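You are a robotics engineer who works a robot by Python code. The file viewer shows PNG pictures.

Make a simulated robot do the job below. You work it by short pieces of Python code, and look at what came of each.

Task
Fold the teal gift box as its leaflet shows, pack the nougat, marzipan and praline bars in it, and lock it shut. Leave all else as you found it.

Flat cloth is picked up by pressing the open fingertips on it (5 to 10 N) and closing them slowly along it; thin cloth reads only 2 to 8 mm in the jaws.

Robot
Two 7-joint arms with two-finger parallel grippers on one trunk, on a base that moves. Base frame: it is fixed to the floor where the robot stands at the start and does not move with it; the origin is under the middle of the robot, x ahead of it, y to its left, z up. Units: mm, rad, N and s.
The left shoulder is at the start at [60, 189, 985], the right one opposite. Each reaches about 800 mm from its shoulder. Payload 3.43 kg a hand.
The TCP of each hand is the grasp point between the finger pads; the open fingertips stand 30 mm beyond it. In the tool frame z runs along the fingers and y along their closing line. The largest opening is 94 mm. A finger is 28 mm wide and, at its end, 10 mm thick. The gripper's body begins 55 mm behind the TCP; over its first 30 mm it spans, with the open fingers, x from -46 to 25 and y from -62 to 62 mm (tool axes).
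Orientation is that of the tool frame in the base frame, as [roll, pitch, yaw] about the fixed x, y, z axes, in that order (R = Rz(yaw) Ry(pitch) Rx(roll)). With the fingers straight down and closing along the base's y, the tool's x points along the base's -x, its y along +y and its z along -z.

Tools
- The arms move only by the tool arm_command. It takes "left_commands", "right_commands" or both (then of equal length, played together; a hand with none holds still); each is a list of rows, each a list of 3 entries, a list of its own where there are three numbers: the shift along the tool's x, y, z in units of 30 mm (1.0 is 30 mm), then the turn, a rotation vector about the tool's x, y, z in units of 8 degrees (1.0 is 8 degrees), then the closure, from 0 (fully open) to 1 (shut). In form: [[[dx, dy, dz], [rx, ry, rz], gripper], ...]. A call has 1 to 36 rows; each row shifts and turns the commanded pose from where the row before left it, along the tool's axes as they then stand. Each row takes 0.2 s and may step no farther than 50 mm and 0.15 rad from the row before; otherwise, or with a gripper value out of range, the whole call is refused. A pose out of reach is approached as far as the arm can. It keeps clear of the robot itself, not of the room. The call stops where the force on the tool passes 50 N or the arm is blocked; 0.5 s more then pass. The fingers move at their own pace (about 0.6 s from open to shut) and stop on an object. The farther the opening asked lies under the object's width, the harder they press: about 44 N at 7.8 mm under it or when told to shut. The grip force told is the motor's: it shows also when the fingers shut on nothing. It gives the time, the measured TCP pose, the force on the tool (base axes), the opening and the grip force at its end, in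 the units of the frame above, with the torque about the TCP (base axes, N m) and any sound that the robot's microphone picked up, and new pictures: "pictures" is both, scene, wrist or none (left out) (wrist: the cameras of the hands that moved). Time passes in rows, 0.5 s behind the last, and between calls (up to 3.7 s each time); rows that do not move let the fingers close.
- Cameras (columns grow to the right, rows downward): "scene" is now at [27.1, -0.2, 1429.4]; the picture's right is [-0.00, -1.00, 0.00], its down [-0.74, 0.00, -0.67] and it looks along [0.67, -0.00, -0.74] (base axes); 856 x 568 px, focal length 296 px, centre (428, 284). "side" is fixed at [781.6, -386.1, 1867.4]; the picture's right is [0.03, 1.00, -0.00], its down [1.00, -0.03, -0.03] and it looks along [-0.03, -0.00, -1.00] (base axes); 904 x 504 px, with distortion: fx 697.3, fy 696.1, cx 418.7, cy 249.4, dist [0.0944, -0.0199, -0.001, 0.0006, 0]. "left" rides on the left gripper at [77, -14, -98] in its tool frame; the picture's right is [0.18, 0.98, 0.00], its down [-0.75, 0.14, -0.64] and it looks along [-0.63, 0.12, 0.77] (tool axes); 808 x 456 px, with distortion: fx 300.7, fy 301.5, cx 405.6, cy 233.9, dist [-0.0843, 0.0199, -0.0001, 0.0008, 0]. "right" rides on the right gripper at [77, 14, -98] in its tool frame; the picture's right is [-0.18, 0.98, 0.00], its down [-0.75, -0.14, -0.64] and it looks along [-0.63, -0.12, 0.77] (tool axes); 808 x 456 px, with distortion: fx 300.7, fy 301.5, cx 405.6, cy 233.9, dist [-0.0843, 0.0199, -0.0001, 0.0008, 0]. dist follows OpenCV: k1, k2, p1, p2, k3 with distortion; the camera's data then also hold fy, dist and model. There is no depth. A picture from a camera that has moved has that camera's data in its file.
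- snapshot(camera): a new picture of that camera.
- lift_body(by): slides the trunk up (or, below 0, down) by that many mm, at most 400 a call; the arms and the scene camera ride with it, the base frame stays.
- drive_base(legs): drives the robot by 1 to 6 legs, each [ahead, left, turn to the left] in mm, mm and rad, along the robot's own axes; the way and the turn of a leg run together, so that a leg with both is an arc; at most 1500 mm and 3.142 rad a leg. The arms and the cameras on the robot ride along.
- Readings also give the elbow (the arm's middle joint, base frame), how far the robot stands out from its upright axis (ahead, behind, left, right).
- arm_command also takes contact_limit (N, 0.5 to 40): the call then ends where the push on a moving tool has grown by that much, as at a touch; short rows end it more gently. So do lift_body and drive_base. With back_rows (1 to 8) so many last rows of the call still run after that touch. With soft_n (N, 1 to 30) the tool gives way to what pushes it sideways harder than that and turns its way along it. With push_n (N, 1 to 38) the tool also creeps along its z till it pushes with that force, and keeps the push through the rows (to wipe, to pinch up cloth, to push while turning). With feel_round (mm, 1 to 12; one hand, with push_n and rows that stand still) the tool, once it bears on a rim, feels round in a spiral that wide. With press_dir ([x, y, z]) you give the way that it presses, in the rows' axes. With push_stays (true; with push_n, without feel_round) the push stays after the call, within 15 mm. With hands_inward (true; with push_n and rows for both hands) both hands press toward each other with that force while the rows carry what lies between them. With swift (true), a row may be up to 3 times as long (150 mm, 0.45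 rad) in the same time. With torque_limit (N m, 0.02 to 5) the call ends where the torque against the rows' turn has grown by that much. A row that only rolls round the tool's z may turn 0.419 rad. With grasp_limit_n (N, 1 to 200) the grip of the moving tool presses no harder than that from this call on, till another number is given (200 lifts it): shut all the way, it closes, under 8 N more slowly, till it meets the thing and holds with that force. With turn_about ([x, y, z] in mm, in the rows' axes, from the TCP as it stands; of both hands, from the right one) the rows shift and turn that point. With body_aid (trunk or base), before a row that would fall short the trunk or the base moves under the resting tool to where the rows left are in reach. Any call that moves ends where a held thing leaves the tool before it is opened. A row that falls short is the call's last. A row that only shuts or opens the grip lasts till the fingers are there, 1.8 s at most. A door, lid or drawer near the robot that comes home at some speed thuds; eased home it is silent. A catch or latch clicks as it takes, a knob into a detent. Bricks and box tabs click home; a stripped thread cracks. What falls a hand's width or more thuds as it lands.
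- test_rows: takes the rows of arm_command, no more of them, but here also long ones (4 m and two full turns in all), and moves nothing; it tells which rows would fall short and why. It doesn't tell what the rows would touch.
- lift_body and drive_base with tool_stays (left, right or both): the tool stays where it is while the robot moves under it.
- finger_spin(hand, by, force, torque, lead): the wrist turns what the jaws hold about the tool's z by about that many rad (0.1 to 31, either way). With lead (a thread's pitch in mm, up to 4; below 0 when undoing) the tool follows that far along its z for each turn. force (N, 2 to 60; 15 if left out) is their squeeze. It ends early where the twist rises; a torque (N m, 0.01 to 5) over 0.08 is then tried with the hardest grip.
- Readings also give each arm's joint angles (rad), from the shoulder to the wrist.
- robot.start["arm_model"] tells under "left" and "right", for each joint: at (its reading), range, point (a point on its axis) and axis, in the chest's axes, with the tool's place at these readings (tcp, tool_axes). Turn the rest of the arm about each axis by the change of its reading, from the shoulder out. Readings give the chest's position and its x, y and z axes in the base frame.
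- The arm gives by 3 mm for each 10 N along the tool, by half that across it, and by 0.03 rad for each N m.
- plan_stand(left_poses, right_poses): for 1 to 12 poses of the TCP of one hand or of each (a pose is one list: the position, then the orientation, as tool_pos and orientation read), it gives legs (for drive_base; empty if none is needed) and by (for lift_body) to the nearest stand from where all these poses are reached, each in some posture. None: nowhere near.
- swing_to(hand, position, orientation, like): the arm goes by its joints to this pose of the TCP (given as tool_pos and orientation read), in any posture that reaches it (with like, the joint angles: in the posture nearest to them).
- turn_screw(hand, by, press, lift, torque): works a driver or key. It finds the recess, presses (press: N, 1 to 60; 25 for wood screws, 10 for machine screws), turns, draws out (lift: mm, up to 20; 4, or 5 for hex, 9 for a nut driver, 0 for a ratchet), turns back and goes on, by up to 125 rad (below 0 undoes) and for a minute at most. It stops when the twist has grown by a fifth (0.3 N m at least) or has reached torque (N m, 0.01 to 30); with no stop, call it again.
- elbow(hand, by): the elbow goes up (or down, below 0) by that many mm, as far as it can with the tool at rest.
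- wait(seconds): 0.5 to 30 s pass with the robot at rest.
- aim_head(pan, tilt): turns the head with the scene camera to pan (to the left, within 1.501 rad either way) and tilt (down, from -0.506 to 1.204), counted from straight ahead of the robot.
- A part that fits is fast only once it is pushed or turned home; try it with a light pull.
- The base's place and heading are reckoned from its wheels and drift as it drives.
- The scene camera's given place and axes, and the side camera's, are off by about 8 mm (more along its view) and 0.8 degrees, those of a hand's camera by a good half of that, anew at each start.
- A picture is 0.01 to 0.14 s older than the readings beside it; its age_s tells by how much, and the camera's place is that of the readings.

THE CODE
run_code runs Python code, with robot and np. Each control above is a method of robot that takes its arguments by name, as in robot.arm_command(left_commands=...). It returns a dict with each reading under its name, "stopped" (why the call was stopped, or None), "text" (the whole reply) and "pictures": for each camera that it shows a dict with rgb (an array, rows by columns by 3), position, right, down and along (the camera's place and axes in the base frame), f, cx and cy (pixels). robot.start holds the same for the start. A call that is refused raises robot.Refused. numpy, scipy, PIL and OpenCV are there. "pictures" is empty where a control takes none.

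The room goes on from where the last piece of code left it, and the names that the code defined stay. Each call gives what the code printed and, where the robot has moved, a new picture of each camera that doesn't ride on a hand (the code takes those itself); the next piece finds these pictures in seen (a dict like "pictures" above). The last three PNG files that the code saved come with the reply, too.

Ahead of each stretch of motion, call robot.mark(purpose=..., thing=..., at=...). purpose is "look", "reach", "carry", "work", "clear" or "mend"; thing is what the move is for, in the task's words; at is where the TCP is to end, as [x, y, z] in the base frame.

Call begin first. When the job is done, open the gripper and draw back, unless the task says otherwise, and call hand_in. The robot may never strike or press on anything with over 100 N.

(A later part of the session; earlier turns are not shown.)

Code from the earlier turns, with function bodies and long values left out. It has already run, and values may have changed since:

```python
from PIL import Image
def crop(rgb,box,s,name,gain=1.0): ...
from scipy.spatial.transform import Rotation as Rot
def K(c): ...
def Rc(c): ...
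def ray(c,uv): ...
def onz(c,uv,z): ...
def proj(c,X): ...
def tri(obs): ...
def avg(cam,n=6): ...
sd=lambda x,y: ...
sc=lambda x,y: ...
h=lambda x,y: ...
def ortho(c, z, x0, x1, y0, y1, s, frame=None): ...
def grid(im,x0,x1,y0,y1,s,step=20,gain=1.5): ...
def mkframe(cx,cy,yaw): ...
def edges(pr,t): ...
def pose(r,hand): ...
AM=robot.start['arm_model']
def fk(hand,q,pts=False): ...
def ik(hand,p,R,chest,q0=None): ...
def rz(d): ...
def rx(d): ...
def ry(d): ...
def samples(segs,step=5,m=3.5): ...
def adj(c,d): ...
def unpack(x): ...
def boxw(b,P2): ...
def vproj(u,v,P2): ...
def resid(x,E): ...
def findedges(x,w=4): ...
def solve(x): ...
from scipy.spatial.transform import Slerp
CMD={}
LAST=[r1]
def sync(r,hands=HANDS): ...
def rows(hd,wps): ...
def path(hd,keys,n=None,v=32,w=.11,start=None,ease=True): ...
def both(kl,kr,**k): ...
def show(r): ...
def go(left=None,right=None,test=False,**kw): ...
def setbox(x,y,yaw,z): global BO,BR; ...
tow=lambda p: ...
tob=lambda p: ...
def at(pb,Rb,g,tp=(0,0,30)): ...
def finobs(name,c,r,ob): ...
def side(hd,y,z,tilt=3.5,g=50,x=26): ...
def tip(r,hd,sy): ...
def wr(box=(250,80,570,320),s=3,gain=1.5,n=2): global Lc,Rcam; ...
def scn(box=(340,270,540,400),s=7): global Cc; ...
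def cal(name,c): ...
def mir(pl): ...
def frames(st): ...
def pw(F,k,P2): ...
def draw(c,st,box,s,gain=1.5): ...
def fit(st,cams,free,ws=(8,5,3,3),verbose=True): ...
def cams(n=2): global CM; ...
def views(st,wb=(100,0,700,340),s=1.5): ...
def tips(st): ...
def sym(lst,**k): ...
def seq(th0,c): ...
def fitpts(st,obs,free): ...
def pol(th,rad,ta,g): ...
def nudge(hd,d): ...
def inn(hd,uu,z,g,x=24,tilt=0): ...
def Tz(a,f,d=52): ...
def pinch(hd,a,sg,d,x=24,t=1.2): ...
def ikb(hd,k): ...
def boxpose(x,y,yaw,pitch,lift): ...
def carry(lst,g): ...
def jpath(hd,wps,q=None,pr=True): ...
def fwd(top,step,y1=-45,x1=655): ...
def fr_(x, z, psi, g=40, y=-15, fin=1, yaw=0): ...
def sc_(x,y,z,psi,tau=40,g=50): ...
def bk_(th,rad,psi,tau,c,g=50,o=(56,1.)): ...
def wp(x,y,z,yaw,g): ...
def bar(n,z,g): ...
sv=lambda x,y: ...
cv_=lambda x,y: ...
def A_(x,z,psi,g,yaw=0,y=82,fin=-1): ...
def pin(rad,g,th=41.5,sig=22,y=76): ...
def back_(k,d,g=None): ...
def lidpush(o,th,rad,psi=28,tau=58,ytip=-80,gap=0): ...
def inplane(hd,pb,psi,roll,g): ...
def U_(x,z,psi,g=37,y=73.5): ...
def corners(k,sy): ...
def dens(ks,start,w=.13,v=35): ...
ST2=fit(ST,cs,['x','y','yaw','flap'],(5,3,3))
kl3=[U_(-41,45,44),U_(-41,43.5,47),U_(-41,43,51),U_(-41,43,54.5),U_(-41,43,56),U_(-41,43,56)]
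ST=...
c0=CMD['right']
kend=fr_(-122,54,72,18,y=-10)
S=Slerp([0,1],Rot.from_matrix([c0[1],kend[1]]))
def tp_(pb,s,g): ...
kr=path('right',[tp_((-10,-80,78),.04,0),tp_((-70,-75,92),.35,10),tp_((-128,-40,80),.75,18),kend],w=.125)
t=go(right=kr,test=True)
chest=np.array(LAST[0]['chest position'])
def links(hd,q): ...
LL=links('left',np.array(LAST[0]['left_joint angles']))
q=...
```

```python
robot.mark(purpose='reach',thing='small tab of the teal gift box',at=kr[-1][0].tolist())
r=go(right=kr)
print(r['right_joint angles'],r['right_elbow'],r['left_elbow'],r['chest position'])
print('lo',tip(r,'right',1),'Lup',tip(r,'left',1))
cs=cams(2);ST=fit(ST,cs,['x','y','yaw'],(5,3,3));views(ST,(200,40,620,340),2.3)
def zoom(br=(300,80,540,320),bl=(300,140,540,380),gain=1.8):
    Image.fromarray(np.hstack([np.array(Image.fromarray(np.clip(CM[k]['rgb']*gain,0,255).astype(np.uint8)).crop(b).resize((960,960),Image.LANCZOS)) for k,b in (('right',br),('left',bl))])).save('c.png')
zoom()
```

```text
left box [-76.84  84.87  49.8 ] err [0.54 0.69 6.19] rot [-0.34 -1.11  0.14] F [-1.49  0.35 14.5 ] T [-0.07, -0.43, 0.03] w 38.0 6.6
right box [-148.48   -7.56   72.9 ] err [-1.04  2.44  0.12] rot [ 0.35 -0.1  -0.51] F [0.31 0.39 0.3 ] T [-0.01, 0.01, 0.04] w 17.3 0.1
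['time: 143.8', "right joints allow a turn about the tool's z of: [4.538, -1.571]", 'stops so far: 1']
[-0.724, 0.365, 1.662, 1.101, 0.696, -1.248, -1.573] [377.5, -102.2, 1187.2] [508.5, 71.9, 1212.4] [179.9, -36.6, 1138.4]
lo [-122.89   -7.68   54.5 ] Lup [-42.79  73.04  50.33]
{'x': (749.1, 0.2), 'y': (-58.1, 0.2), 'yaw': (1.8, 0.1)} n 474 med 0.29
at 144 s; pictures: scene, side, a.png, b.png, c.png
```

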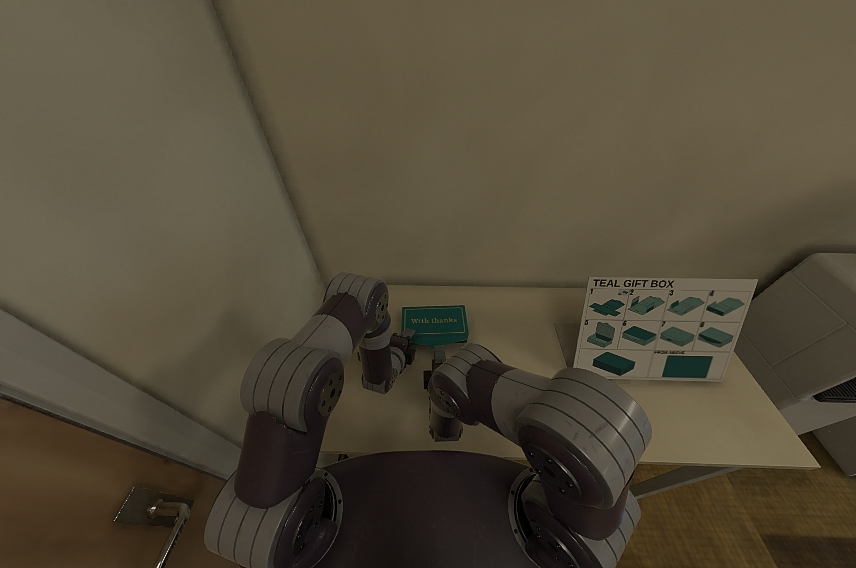

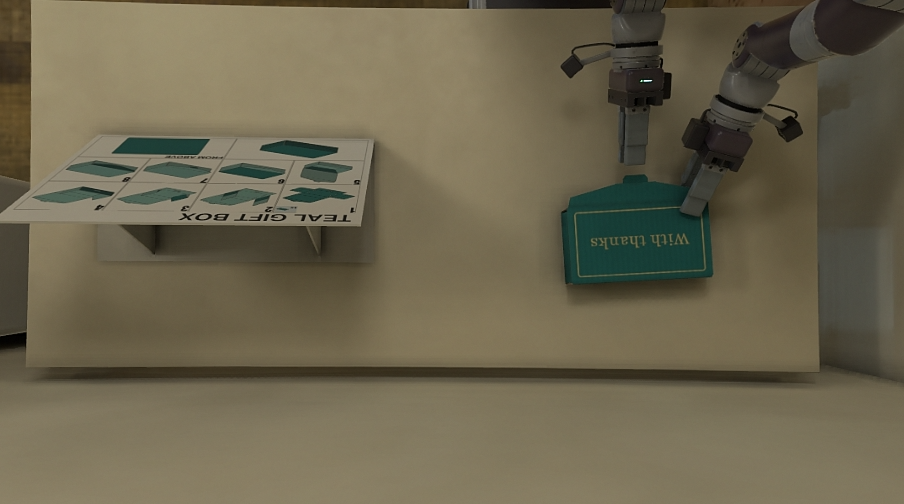

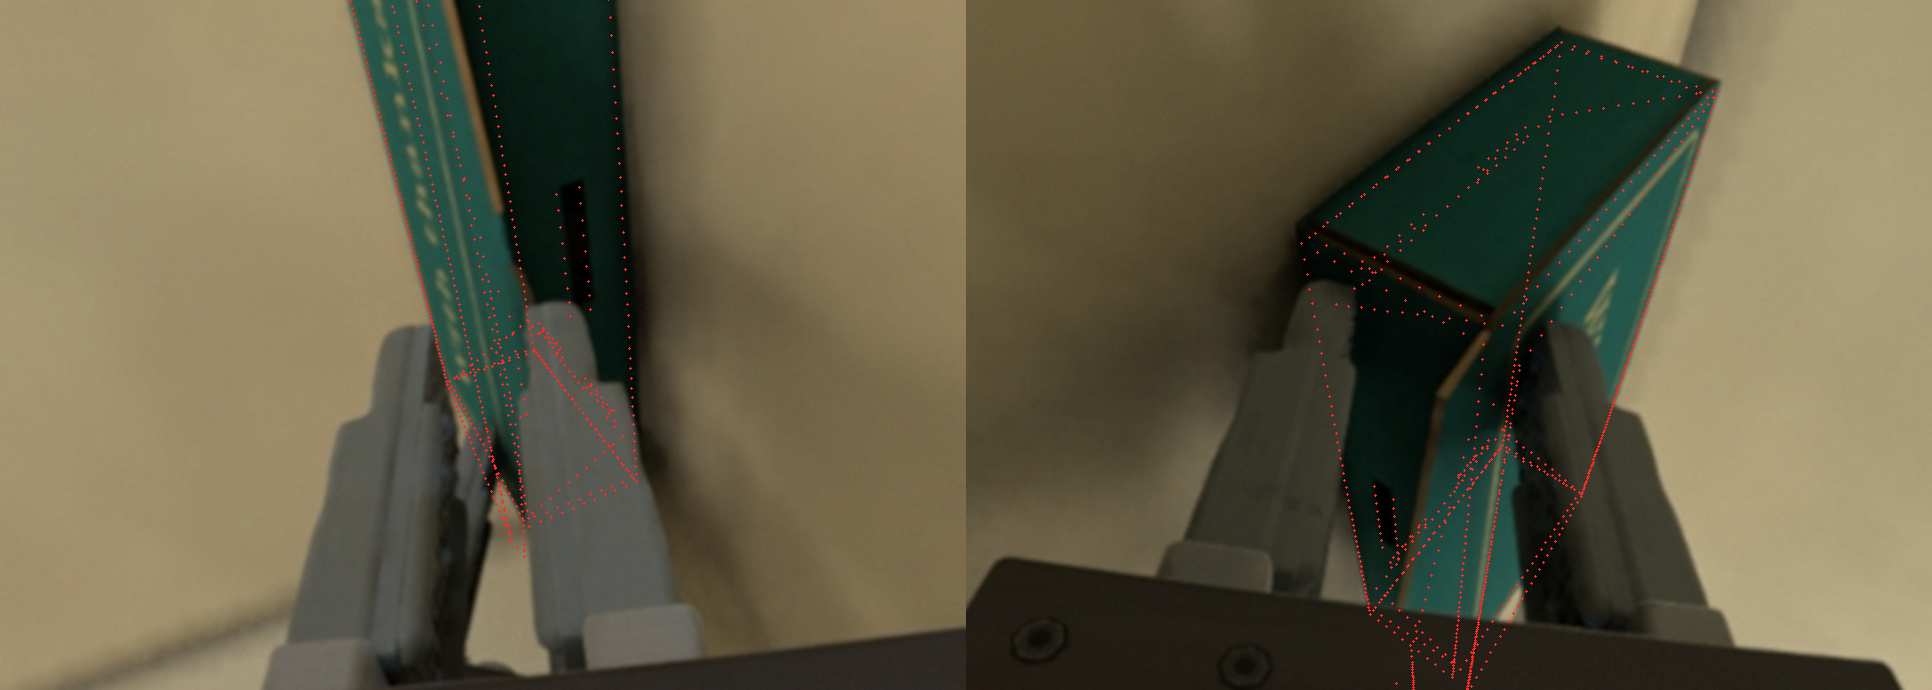

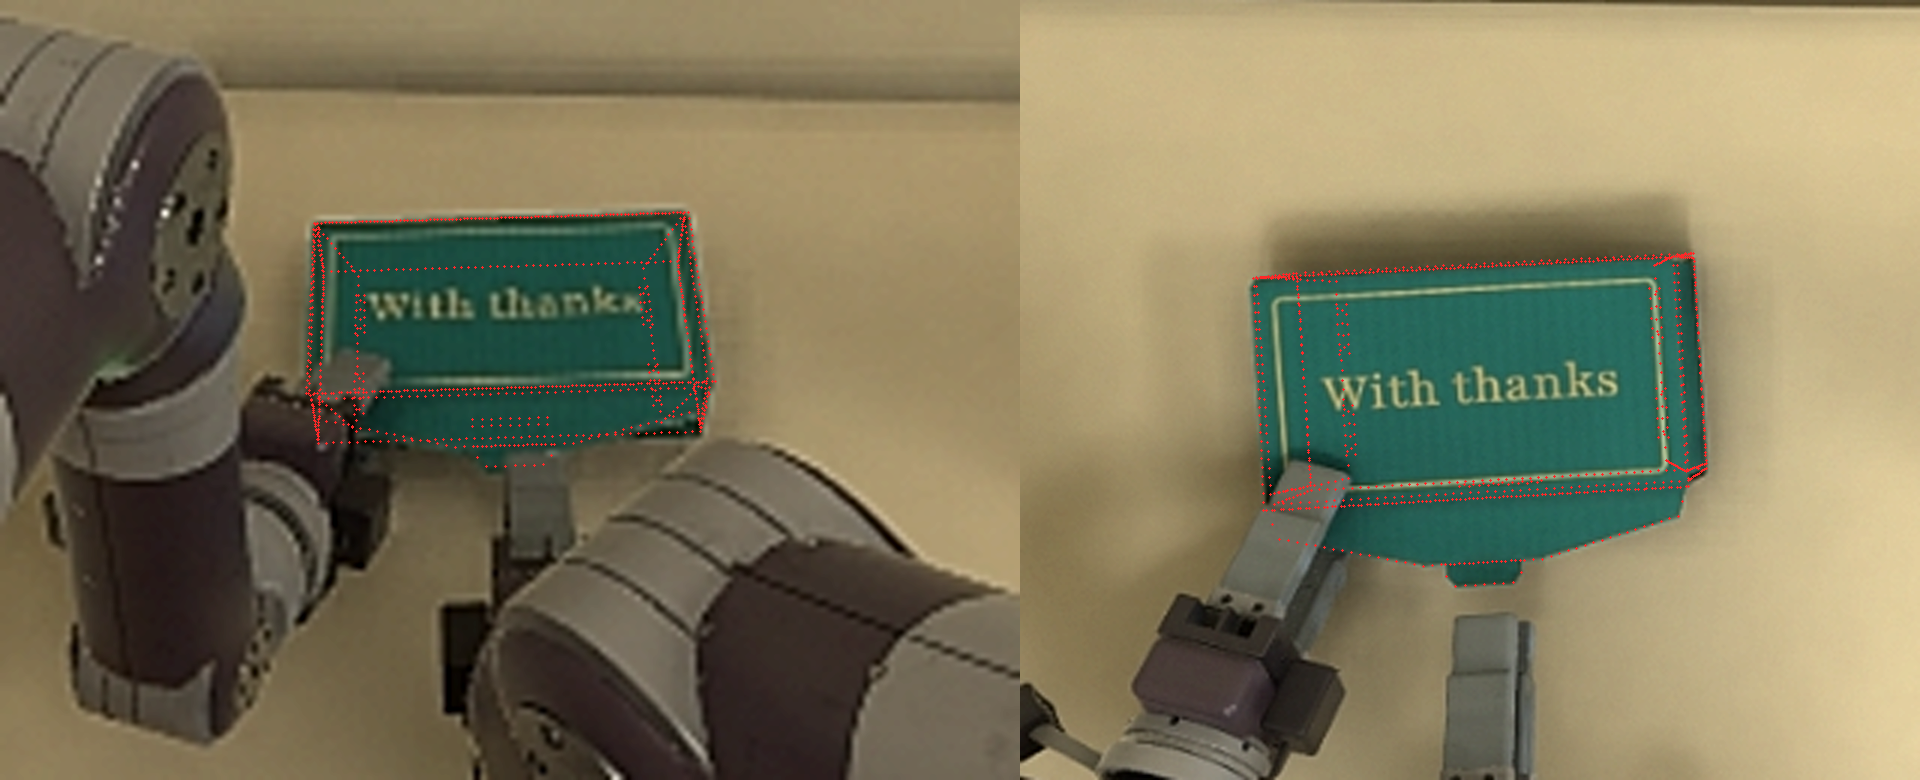

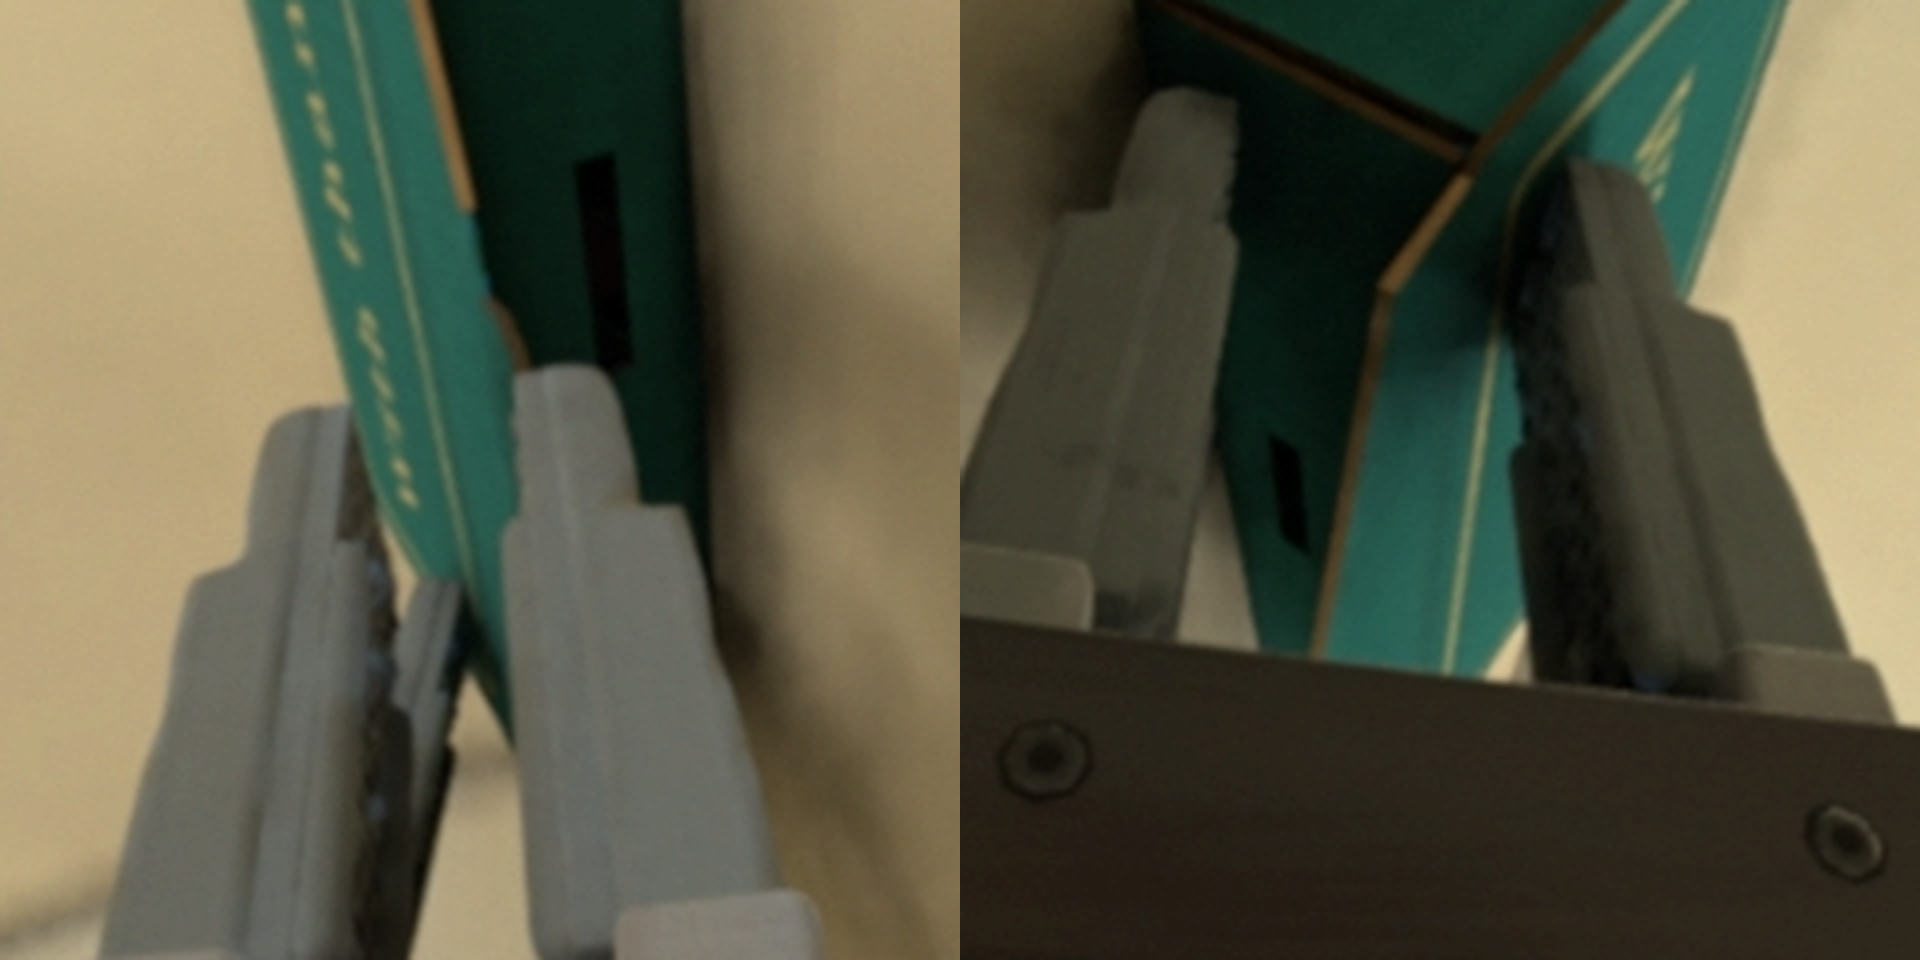

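```python
def rayb(c,uv):
    a=tob(c['position']);P=np.array(onz(c,uv,c['position'][2]-50.)).ravel()
    if len(P)==2: P=np.r_[P,c['position'][2]-50.]
    d=tob(P)-a
    if d@(BR.T@np.array(c['along']))<0: d=-d
    return a,d/np.linalg.norm(d)
def onb(c,uv,ax,v):
    a,d=rayb(c,uv);return a+d*(v-a[ax])/d[ax]
Z=lambda u,v,b=(300,80),s=4:(b[0]+u/s-.5,b[1]+v/s-.5)
c=CM['right']
for n,uv,ax,v in [('flap c top',(457,208),1,-29.5),('flap c bot',(475,208),1,-29.5),('tab c top',(488,298),1,-18.7),('tab c bot',(503,300),1,-18.7),('slot tr',(576,162),0,-57.5),('slot br',(613,153),0,-57.5),('slot bl',(633,362),0,-57.5),('wall bottom',(693,250),0,-57),('pad edge',(516,374),1,-21.7),('outer',(612,372),1,-21.7),('step',(686,507),1,-21.7),('stepin',(640,503),1,-21.7),('pad step',(508,520),1,-21.7),('up pad edge',(352,405),1,-21.7),('up outer',(272,420),1,-21.7)]:
    print(n,onb(c,Z(*uv),ax,v))
c=CM['left']
for n,uv,ax,v in [('slot bl',(1268-960,435),0,-57.5),('slot tl',(1297-960,447),0,-57.5),('slot br',(1281-960,541),0,-57.5),('slot tr',(1308-960,553),0,-57.5),('hinge',(1465-960,175),1,101.5),('flap corner',(1388-960,290),1,96)]:
    print(n,onb(c,Z(*uv,b=(300,140)),ax,v))
crop(CM['scene']['rgb'],(575,270,765,385),9,'a.png',1.6)
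crop(CM['right']['rgb'],(0,0,808,456),2,'b.png',1.5)
```

```text
flap c top [-81.9  -29.5   46.54]
flap c bot [-83.76 -29.5   44.57]
tab c top [-88.73 -18.7   46.24]
tab c bot [-90.69 -18.7   44.76]
slot tr [-57.5  -21.72  19.48]
slot br [-57.5  -21.44  13.07]
slot bl [-57.5   16.41  12.95]
wall bottom [-57.    -0.8   -0.15]
pad edge [-116.33  -21.7    52.16]
outer [-122.58  -21.7    42.78]
step [-150.4   -21.7    47.67]
stepin [-147.47  -21.7    51.08]
pad step [-143.16  -21.7    63.2 ]
up pad edge [-111.34  -21.7    71.07]
up outer [-108.78  -21.7    80.45]
slot bl [-57.5   23.46  14.18]
slot tl [-57.5   25.39  20.3 ]
slot br [-57.5  -14.98  13.93]
slot tr [-57.5  -12.53  20.51]
hinge [-56.12 101.5   45.84]
flap corner [-69.71  96.    45.5 ]
at 144 s; pictures: a.png, b.png
```

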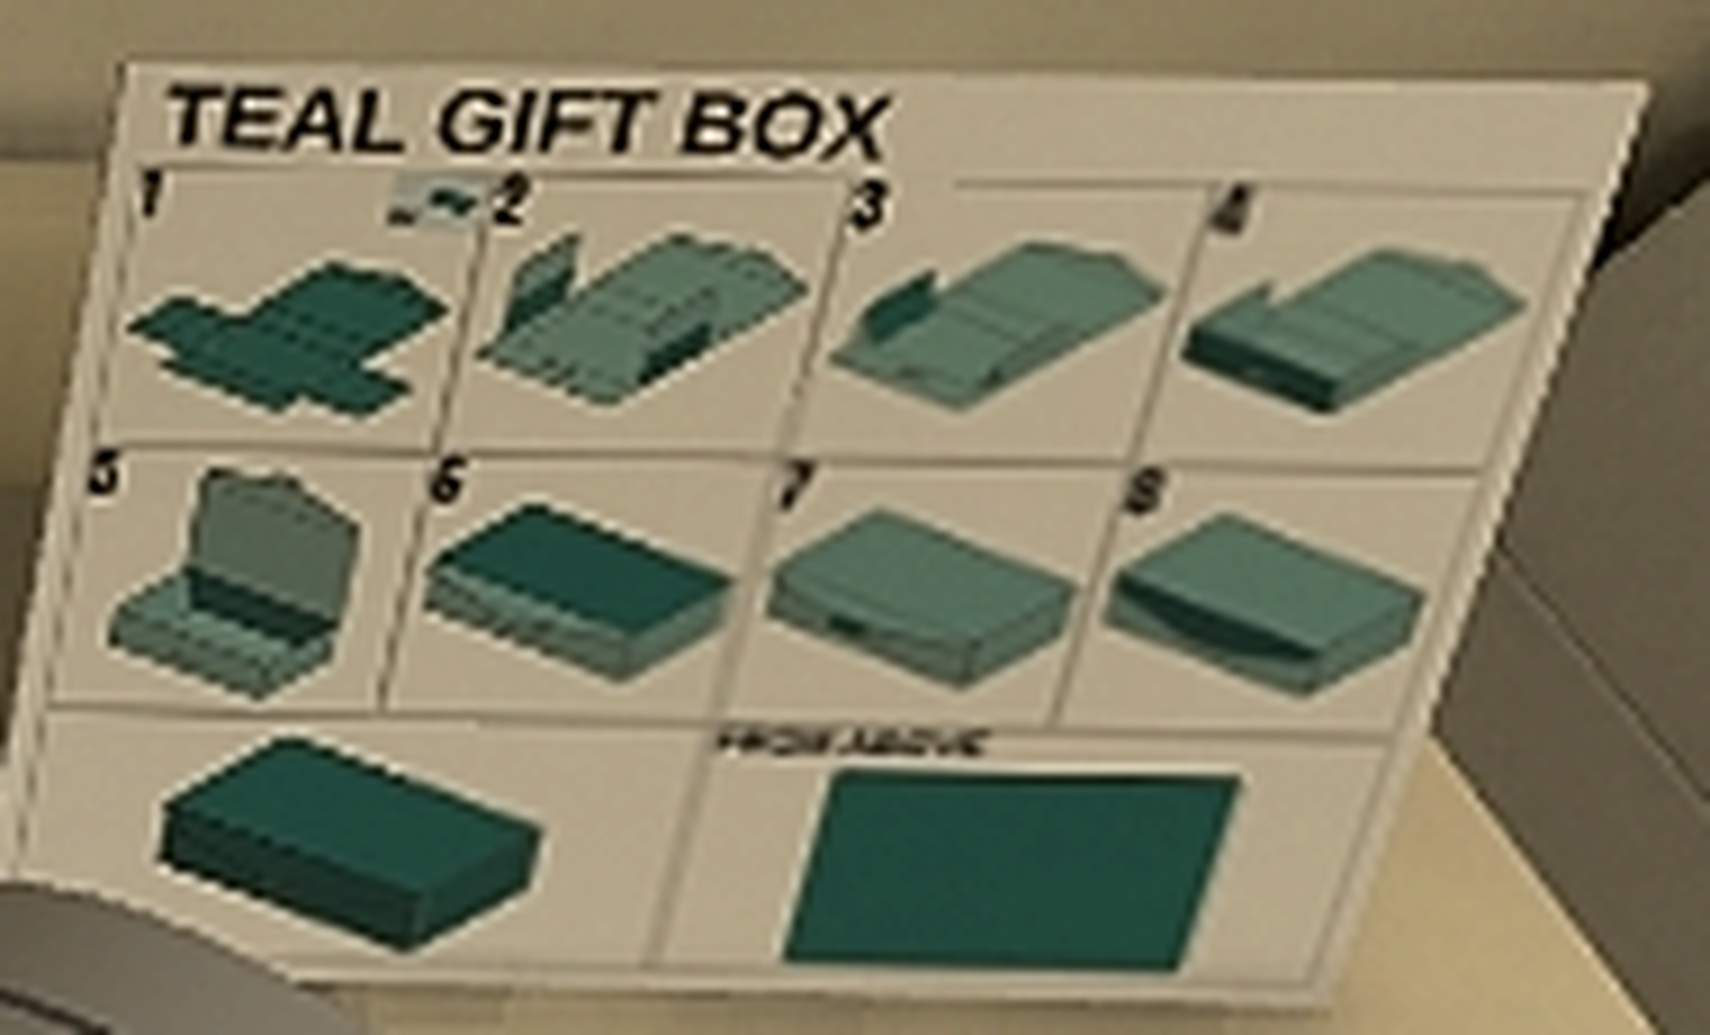

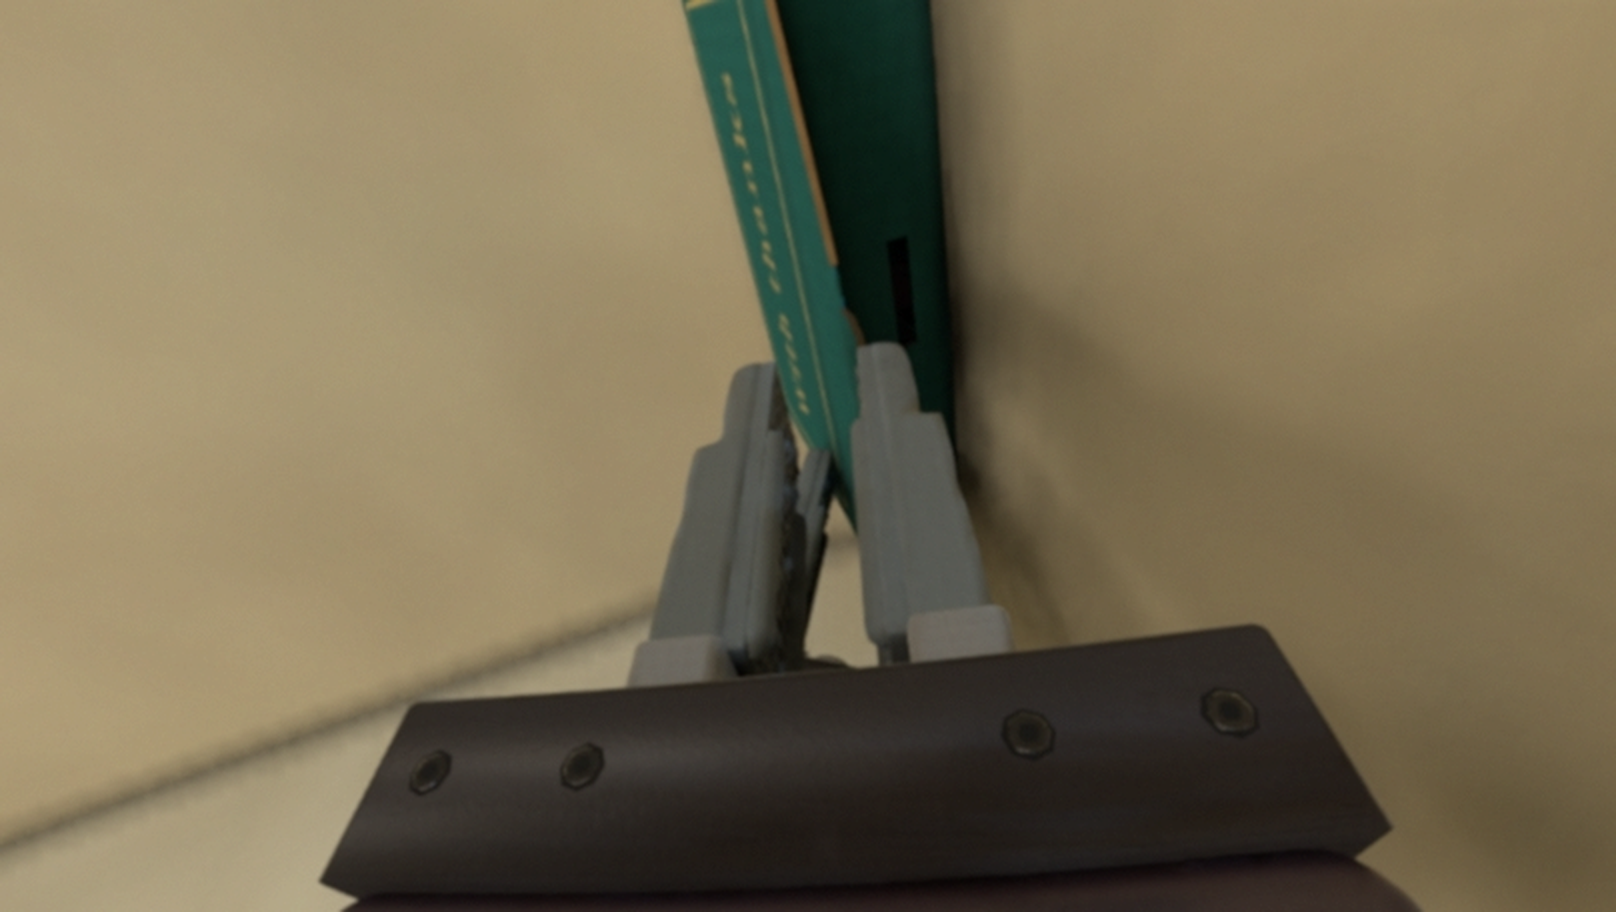

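```python
YC=-4
PP=[(-116,57,14),(-109,57.5,12),(-104.5,55,12),(-101,52,12),(-99.2,48.3,12),(-97.5,43.5,12),(-95.3,39.5,12),(-92.8,37.3,12),(-90,37.2,12),(-88,39,12),(-86.8,42,12),(-86.8,42,12)]
kr=[fr_(x,z,72,g,y=(YC if i else -7)) for i,(x,z,g) in enumerate(PP)]
t=go(right=kr,test=True)
if 'every row is in reach' in t['text']:
    robot.mark(purpose='work',thing='small tab of the teal gift box',at=kr[-1][0].tolist())
    r=go(right=kr)
    print('lo',tip(r,'right',1),'Lup',tip(r,'left',1))
    cs=cams(3);zoom((360,110,480,230))
    crop(CM['side']['rgb'],(560,60,760,300),4,'b.png',1.6)
```

```text
every row is in reach
left box [-74.73  85.2   49.1 ] err [2.66 1.01 5.49] rot [-0.68 -1.24  0.66] F [ 3.81  2.86 13.4 ] T [-0.12, -0.43, 0.24] w 38.1 6.6
right box [-116.18   -5.45   57.  ] err [-3.01 -1.45 -0.93] rot [-0.24  0.4  -0.28] F [-6.54 -3.66 -1.7 ] T [-0.11, 0.15, -0.02] w 11.7 2.1
['time: 146.3', "right joints allow a turn about the tool's z of: [2.967, -1.396]", 'stops so far: 1']
lo [-89.88  -5.64  41.03] Lup [-40.54  73.66  49.82]
at 146 s; pictures: scene, side, c.png, b.png
```

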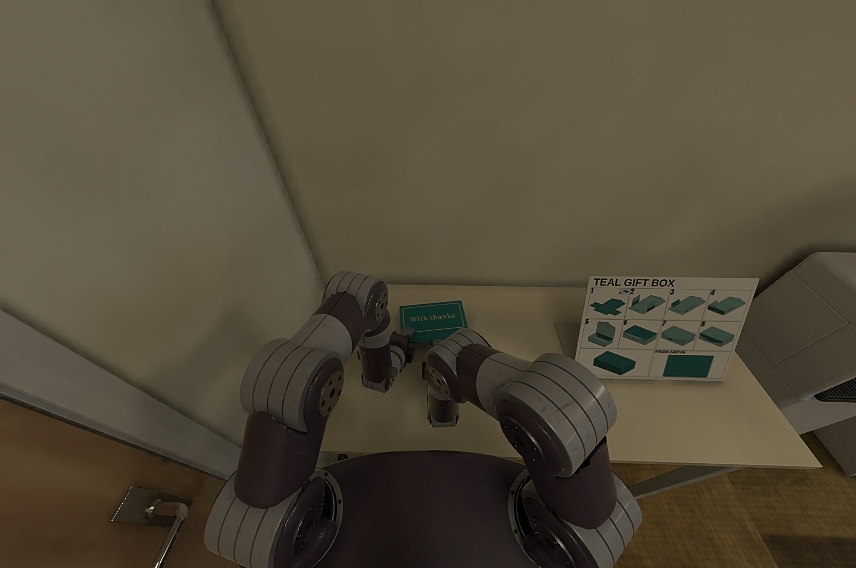

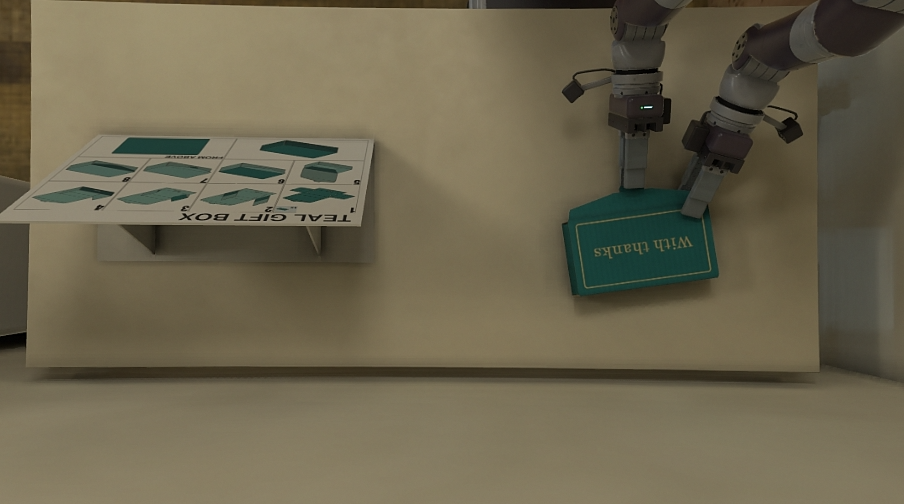

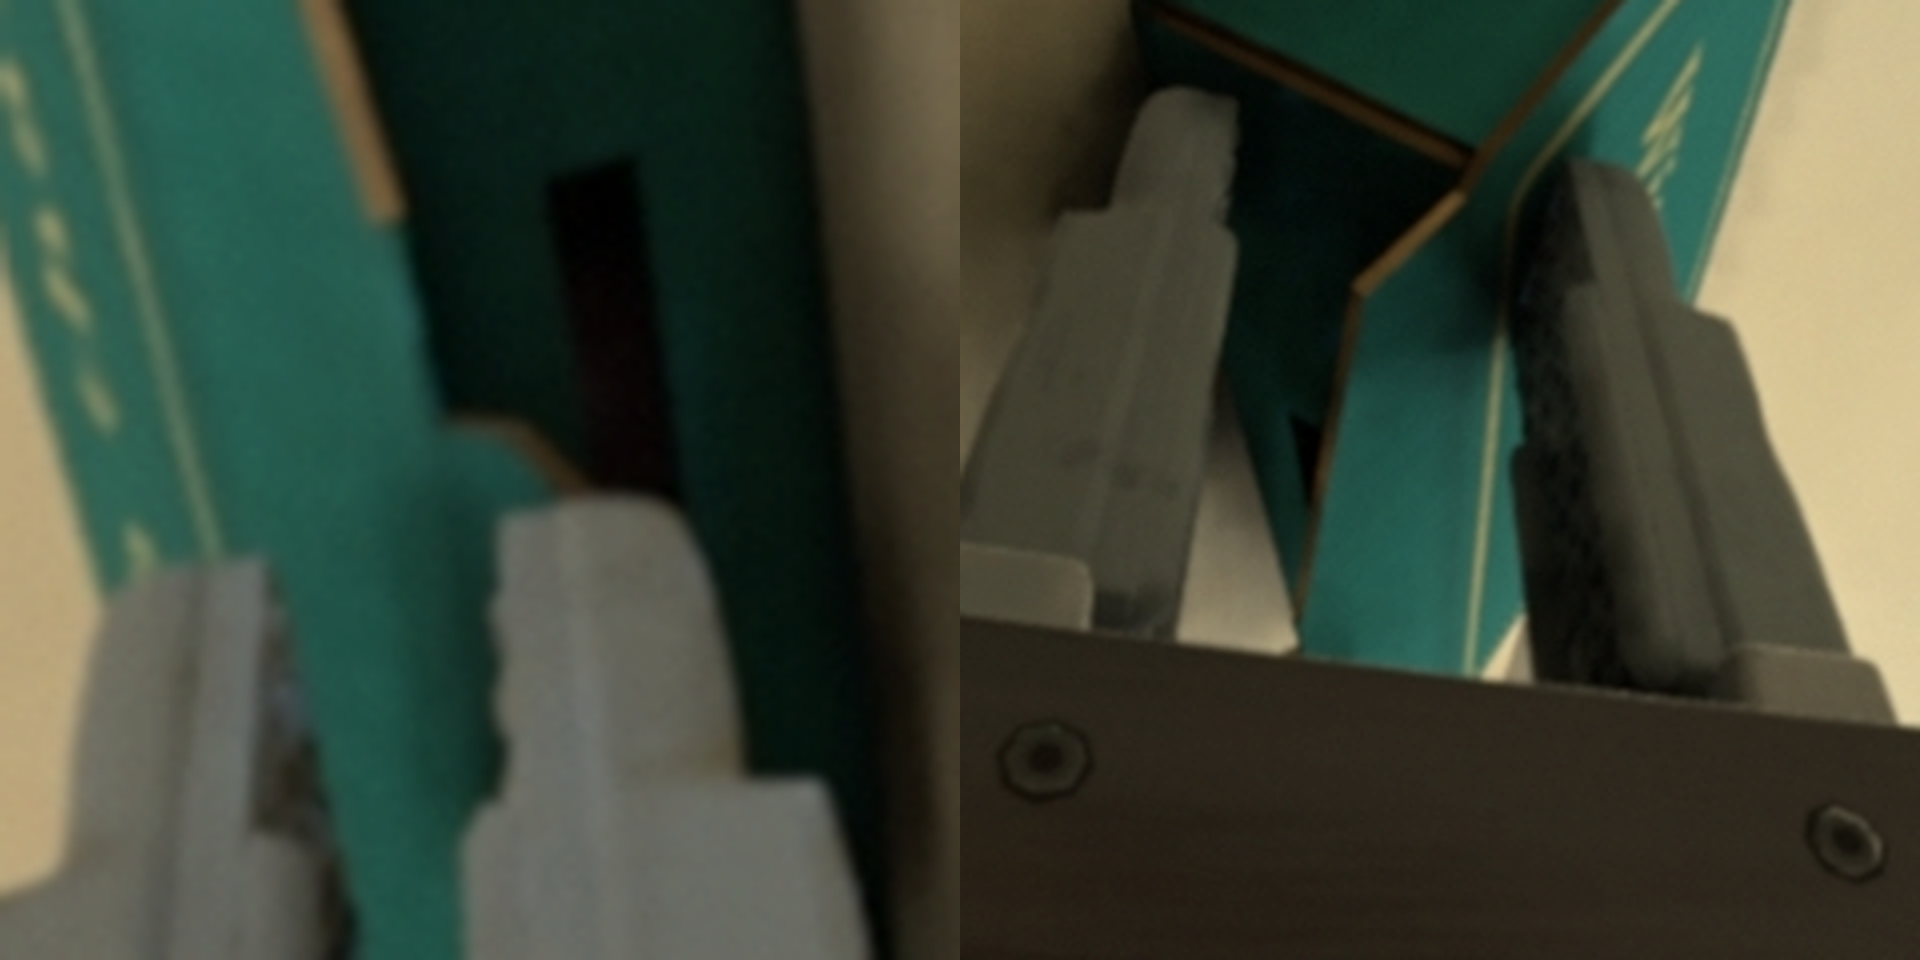

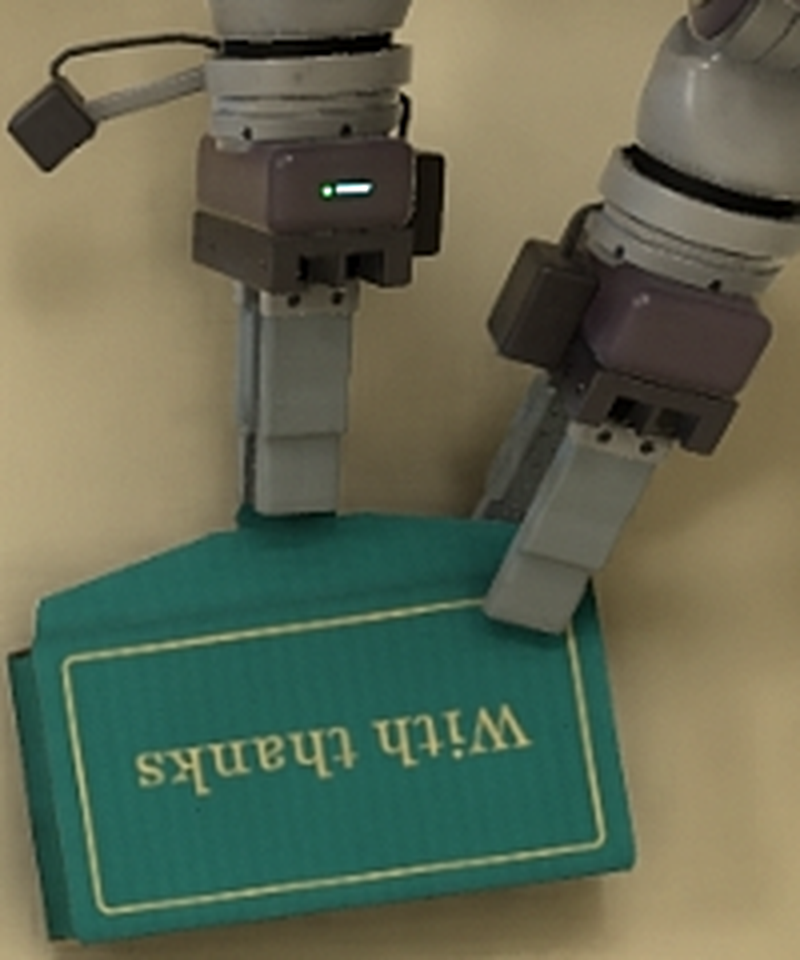

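```python
r=robot.wait(seconds=1.0);LAST[0]=r;show(r)
S0=dict(ST);S0.update(x=757,y=-53,yaw=6.5,back=92.5,lid=87.8,flap=14,tab=35,front=89)
S1=fit(S0,cs,['x','y','yaw'],(10,8,5,3,3))
views(S1,(300,60,540,300),4)
```

```text
left box [-74.63  85.19  49.1 ] err [2.76 1.01 5.49] rot [-0.57 -1.28  0.77] F [ 4.52  3.24 13.8 ] T [-0.11, -0.41, 0.23] w 38.1 6.6
right box [-115.98   -5.55   57.1 ] err [-2.81 -1.55 -0.83] rot [-0.24  0.4  -0.28] F [-6.11 -5.58 -1.4 ] T [-0.12, 0.15, -0.04] w 11.7 2.2
['time: 147.3', 'stops so far: 1']
{'x': (758.4, 0.2), 'y': (-50.6, 0.1), 'yaw': (6.0, 0.2)} n 447 med 0.45
at 147 s; pictures: scene, side, a.png, b.png
```

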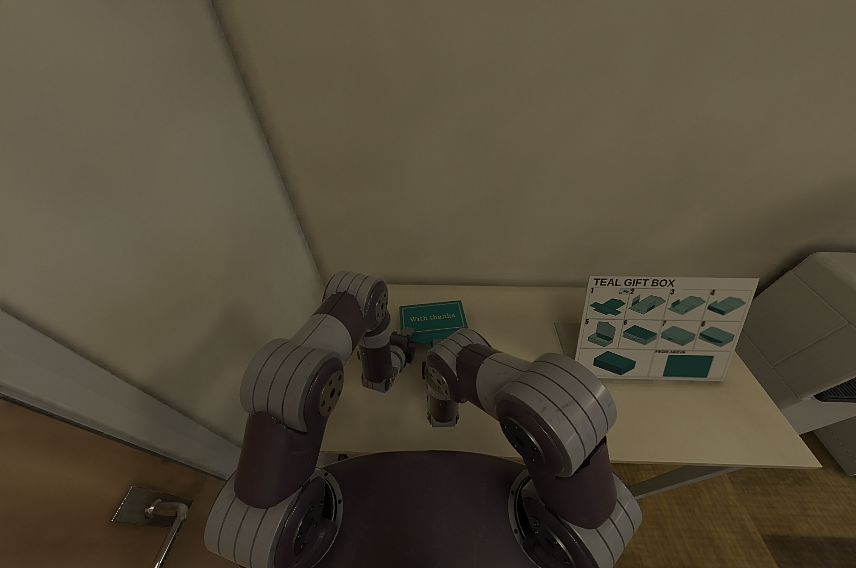

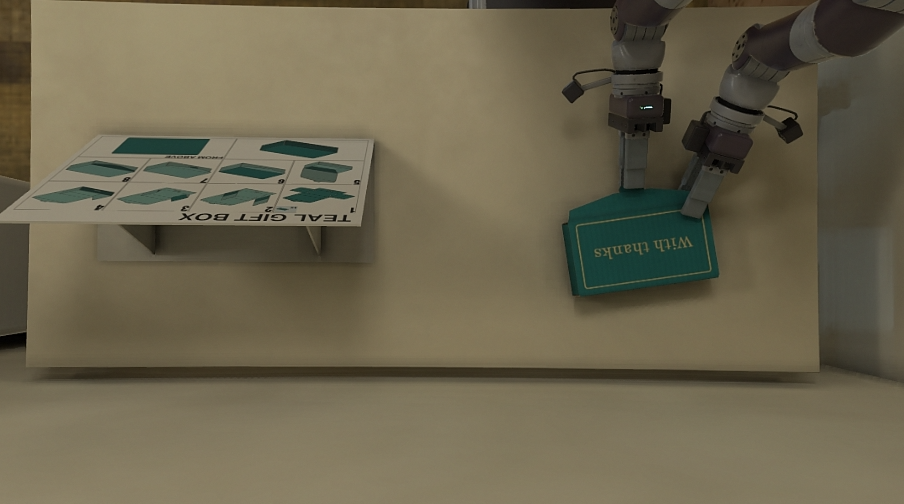

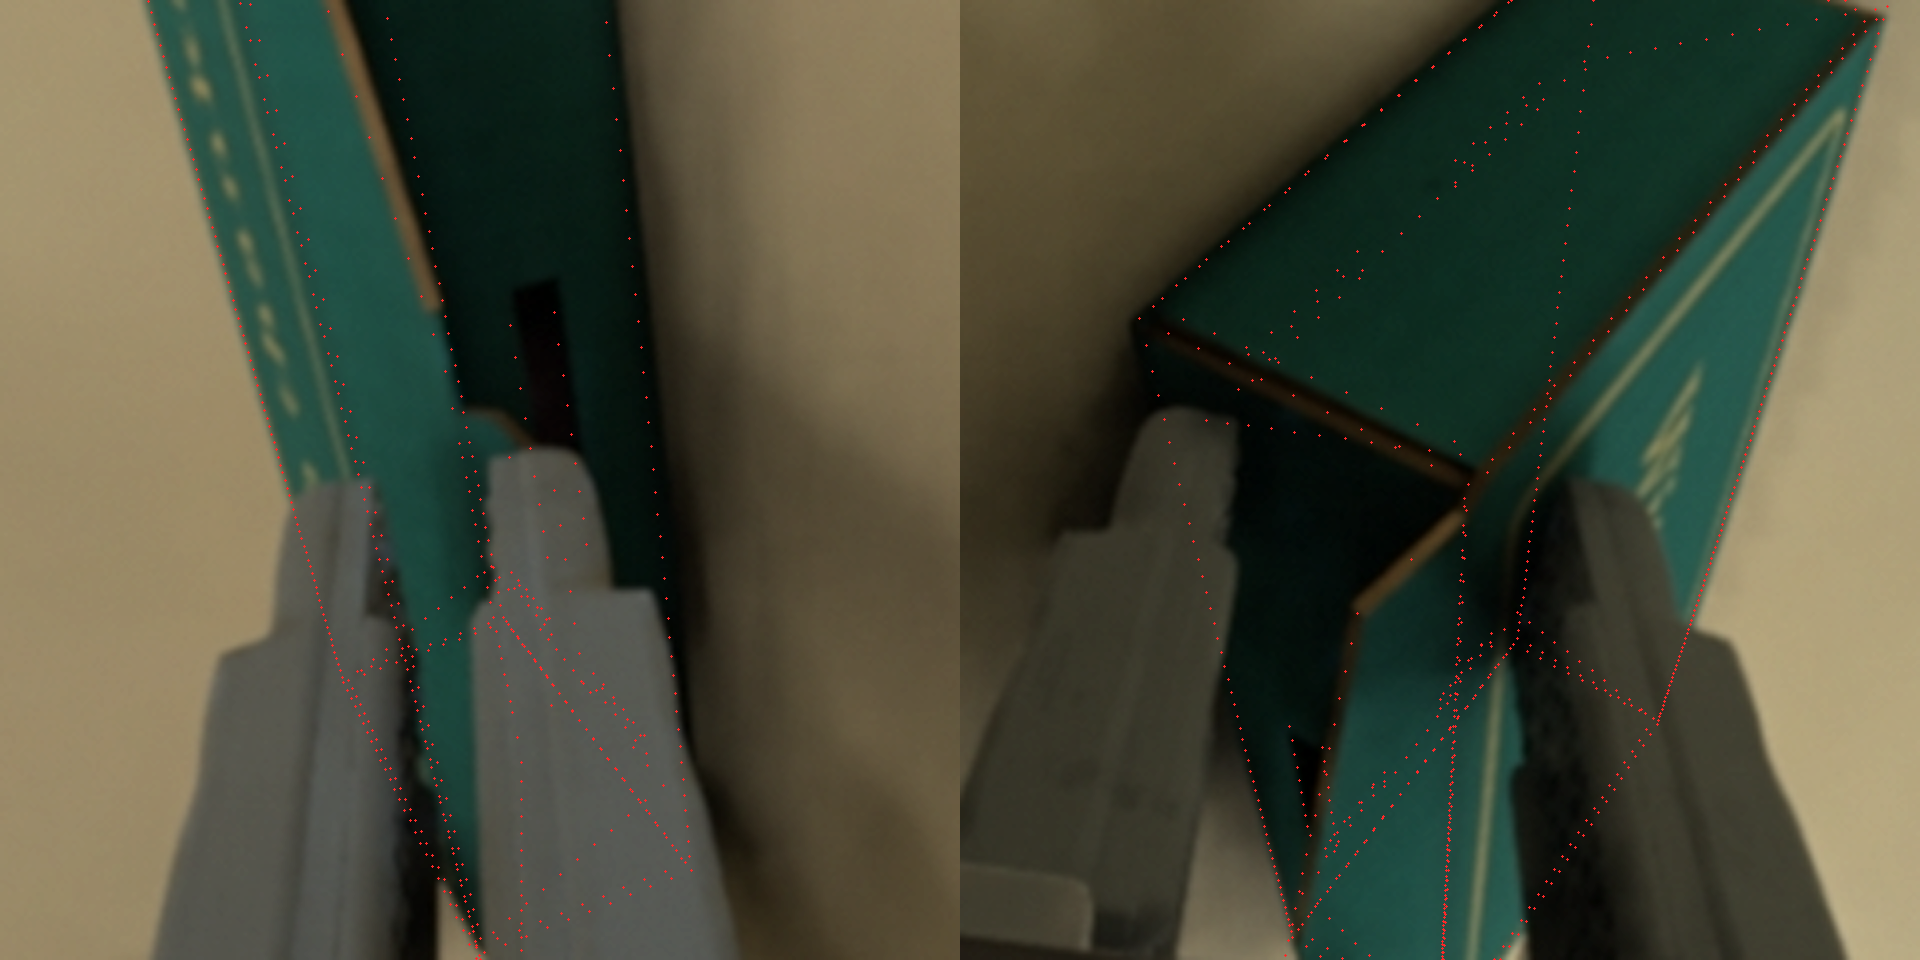

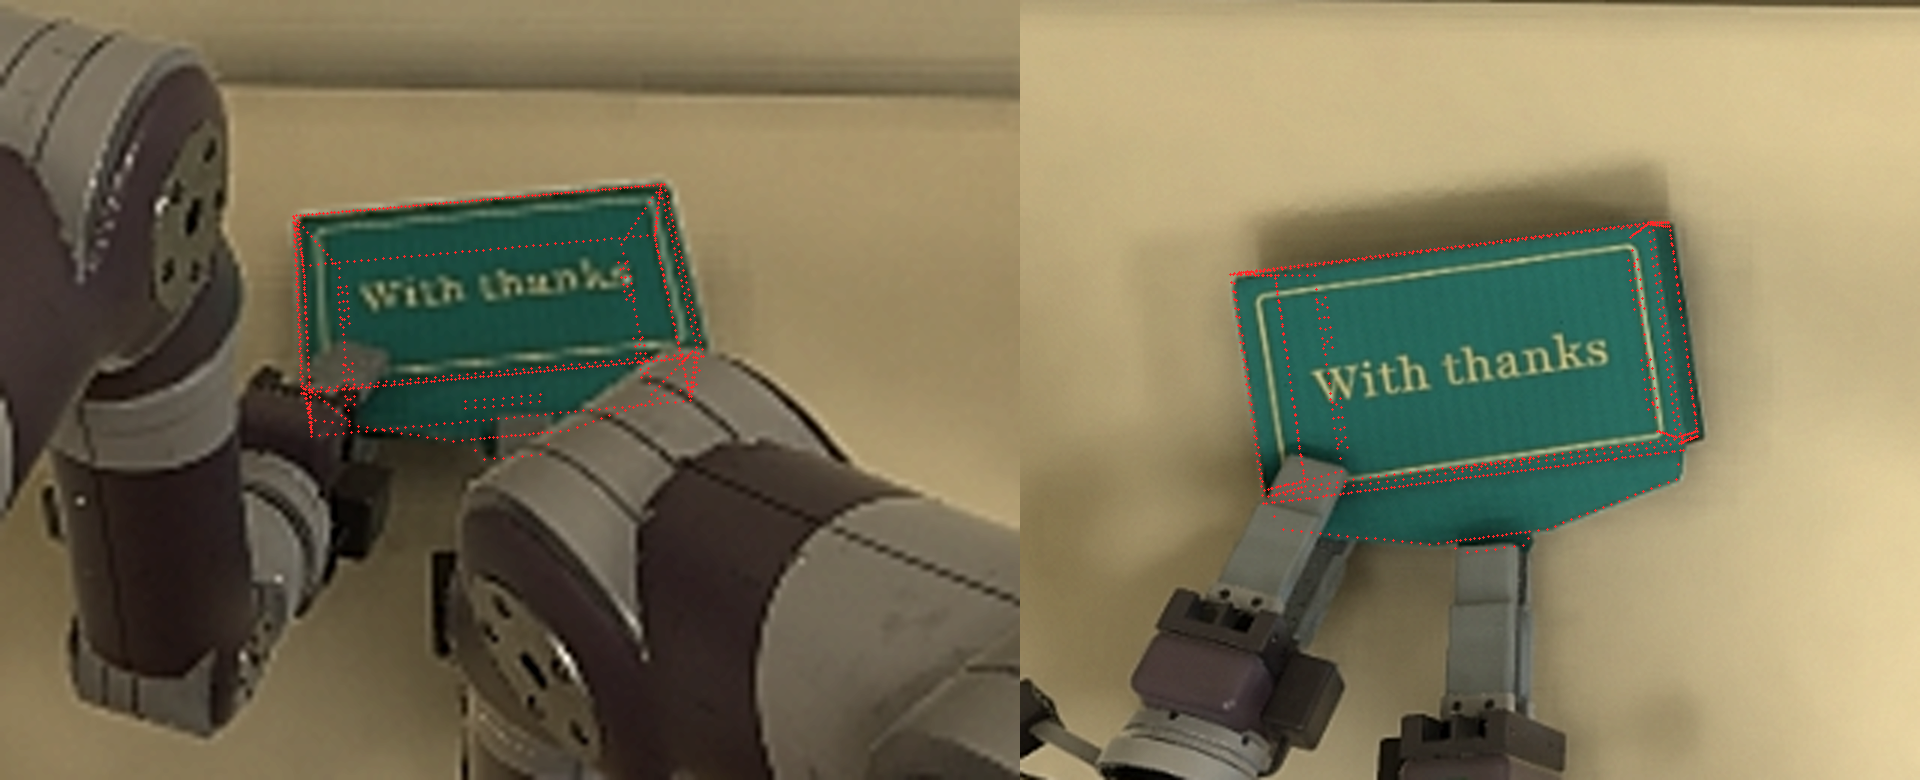

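```python
kl=[U_(-40.5,41.5,55.7),U_(-40,39.5,55.3),U_(-40,38,55),U_(-40,38,55)]
setbox(758.4,-50.6,6.0,780.);ST=S1
YW=-3
kr=[fr_(-100,42.5,72,12,y=-4,yaw=-3.6),fr_(-104.5,46,72,12,y=-4,yaw=-3.3),fr_(-108.5,47.5,72,12,y=-3,yaw=YW),fr_(-109,47.5,72,12,y=-2,yaw=YW)]
t=go(left=kl,right=kr,test=True)
if 'short' not in t['text']:
    robot.mark(purpose='mend',thing='small tab of the teal gift box',at=kr[-1][0].tolist())
    r=go(left=kl,right=kr)
    print('lo',tip(r,'right',1),'Lup',tip(r,'left',1))
    cs=cams(3);ST.update(flap=5,tab=12);ST=fit(ST,cs,['x','y','yaw'],(5,3,3));views(ST,(300,60,540,300),4);zoom((360,110,480,230))
```

```text
every row is in reach
left box [-77.65  84.88  48.7 ] err [-0.67  0.4   9.47] rot [-0.87 -2.35  0.27] F [-5.73 -0.   26.3 ] T [-0.17, -0.78, 0.05] w 38.7 8.7
right box [-135.21   -1.58   63.3 ] err [ 0.13 -0.96 -0.13] rot [ 0.35 -0.15 -0.32] F [ 1.11  0.08 -0.6 ] T [0.04, 0.04, 0.04] w 11.0 0.1
['time: 149.1', "left joints allow a turn about the tool's z of: [1.396, -4.538]", "right joints allow a turn about the tool's z of: [4.538, -1.571]", 'stops so far: 1']
lo [-108.68   -3.02   47.93] Lup [-44.46  70.36  49.75]
{'x': (761.1, 0.4), 'y': (-49.9, 0.2), 'yaw': (5.6, 0.3)} n 460 med 0.55
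at 149 s; pictures: scene, side, a.png, b.png, c.png
```

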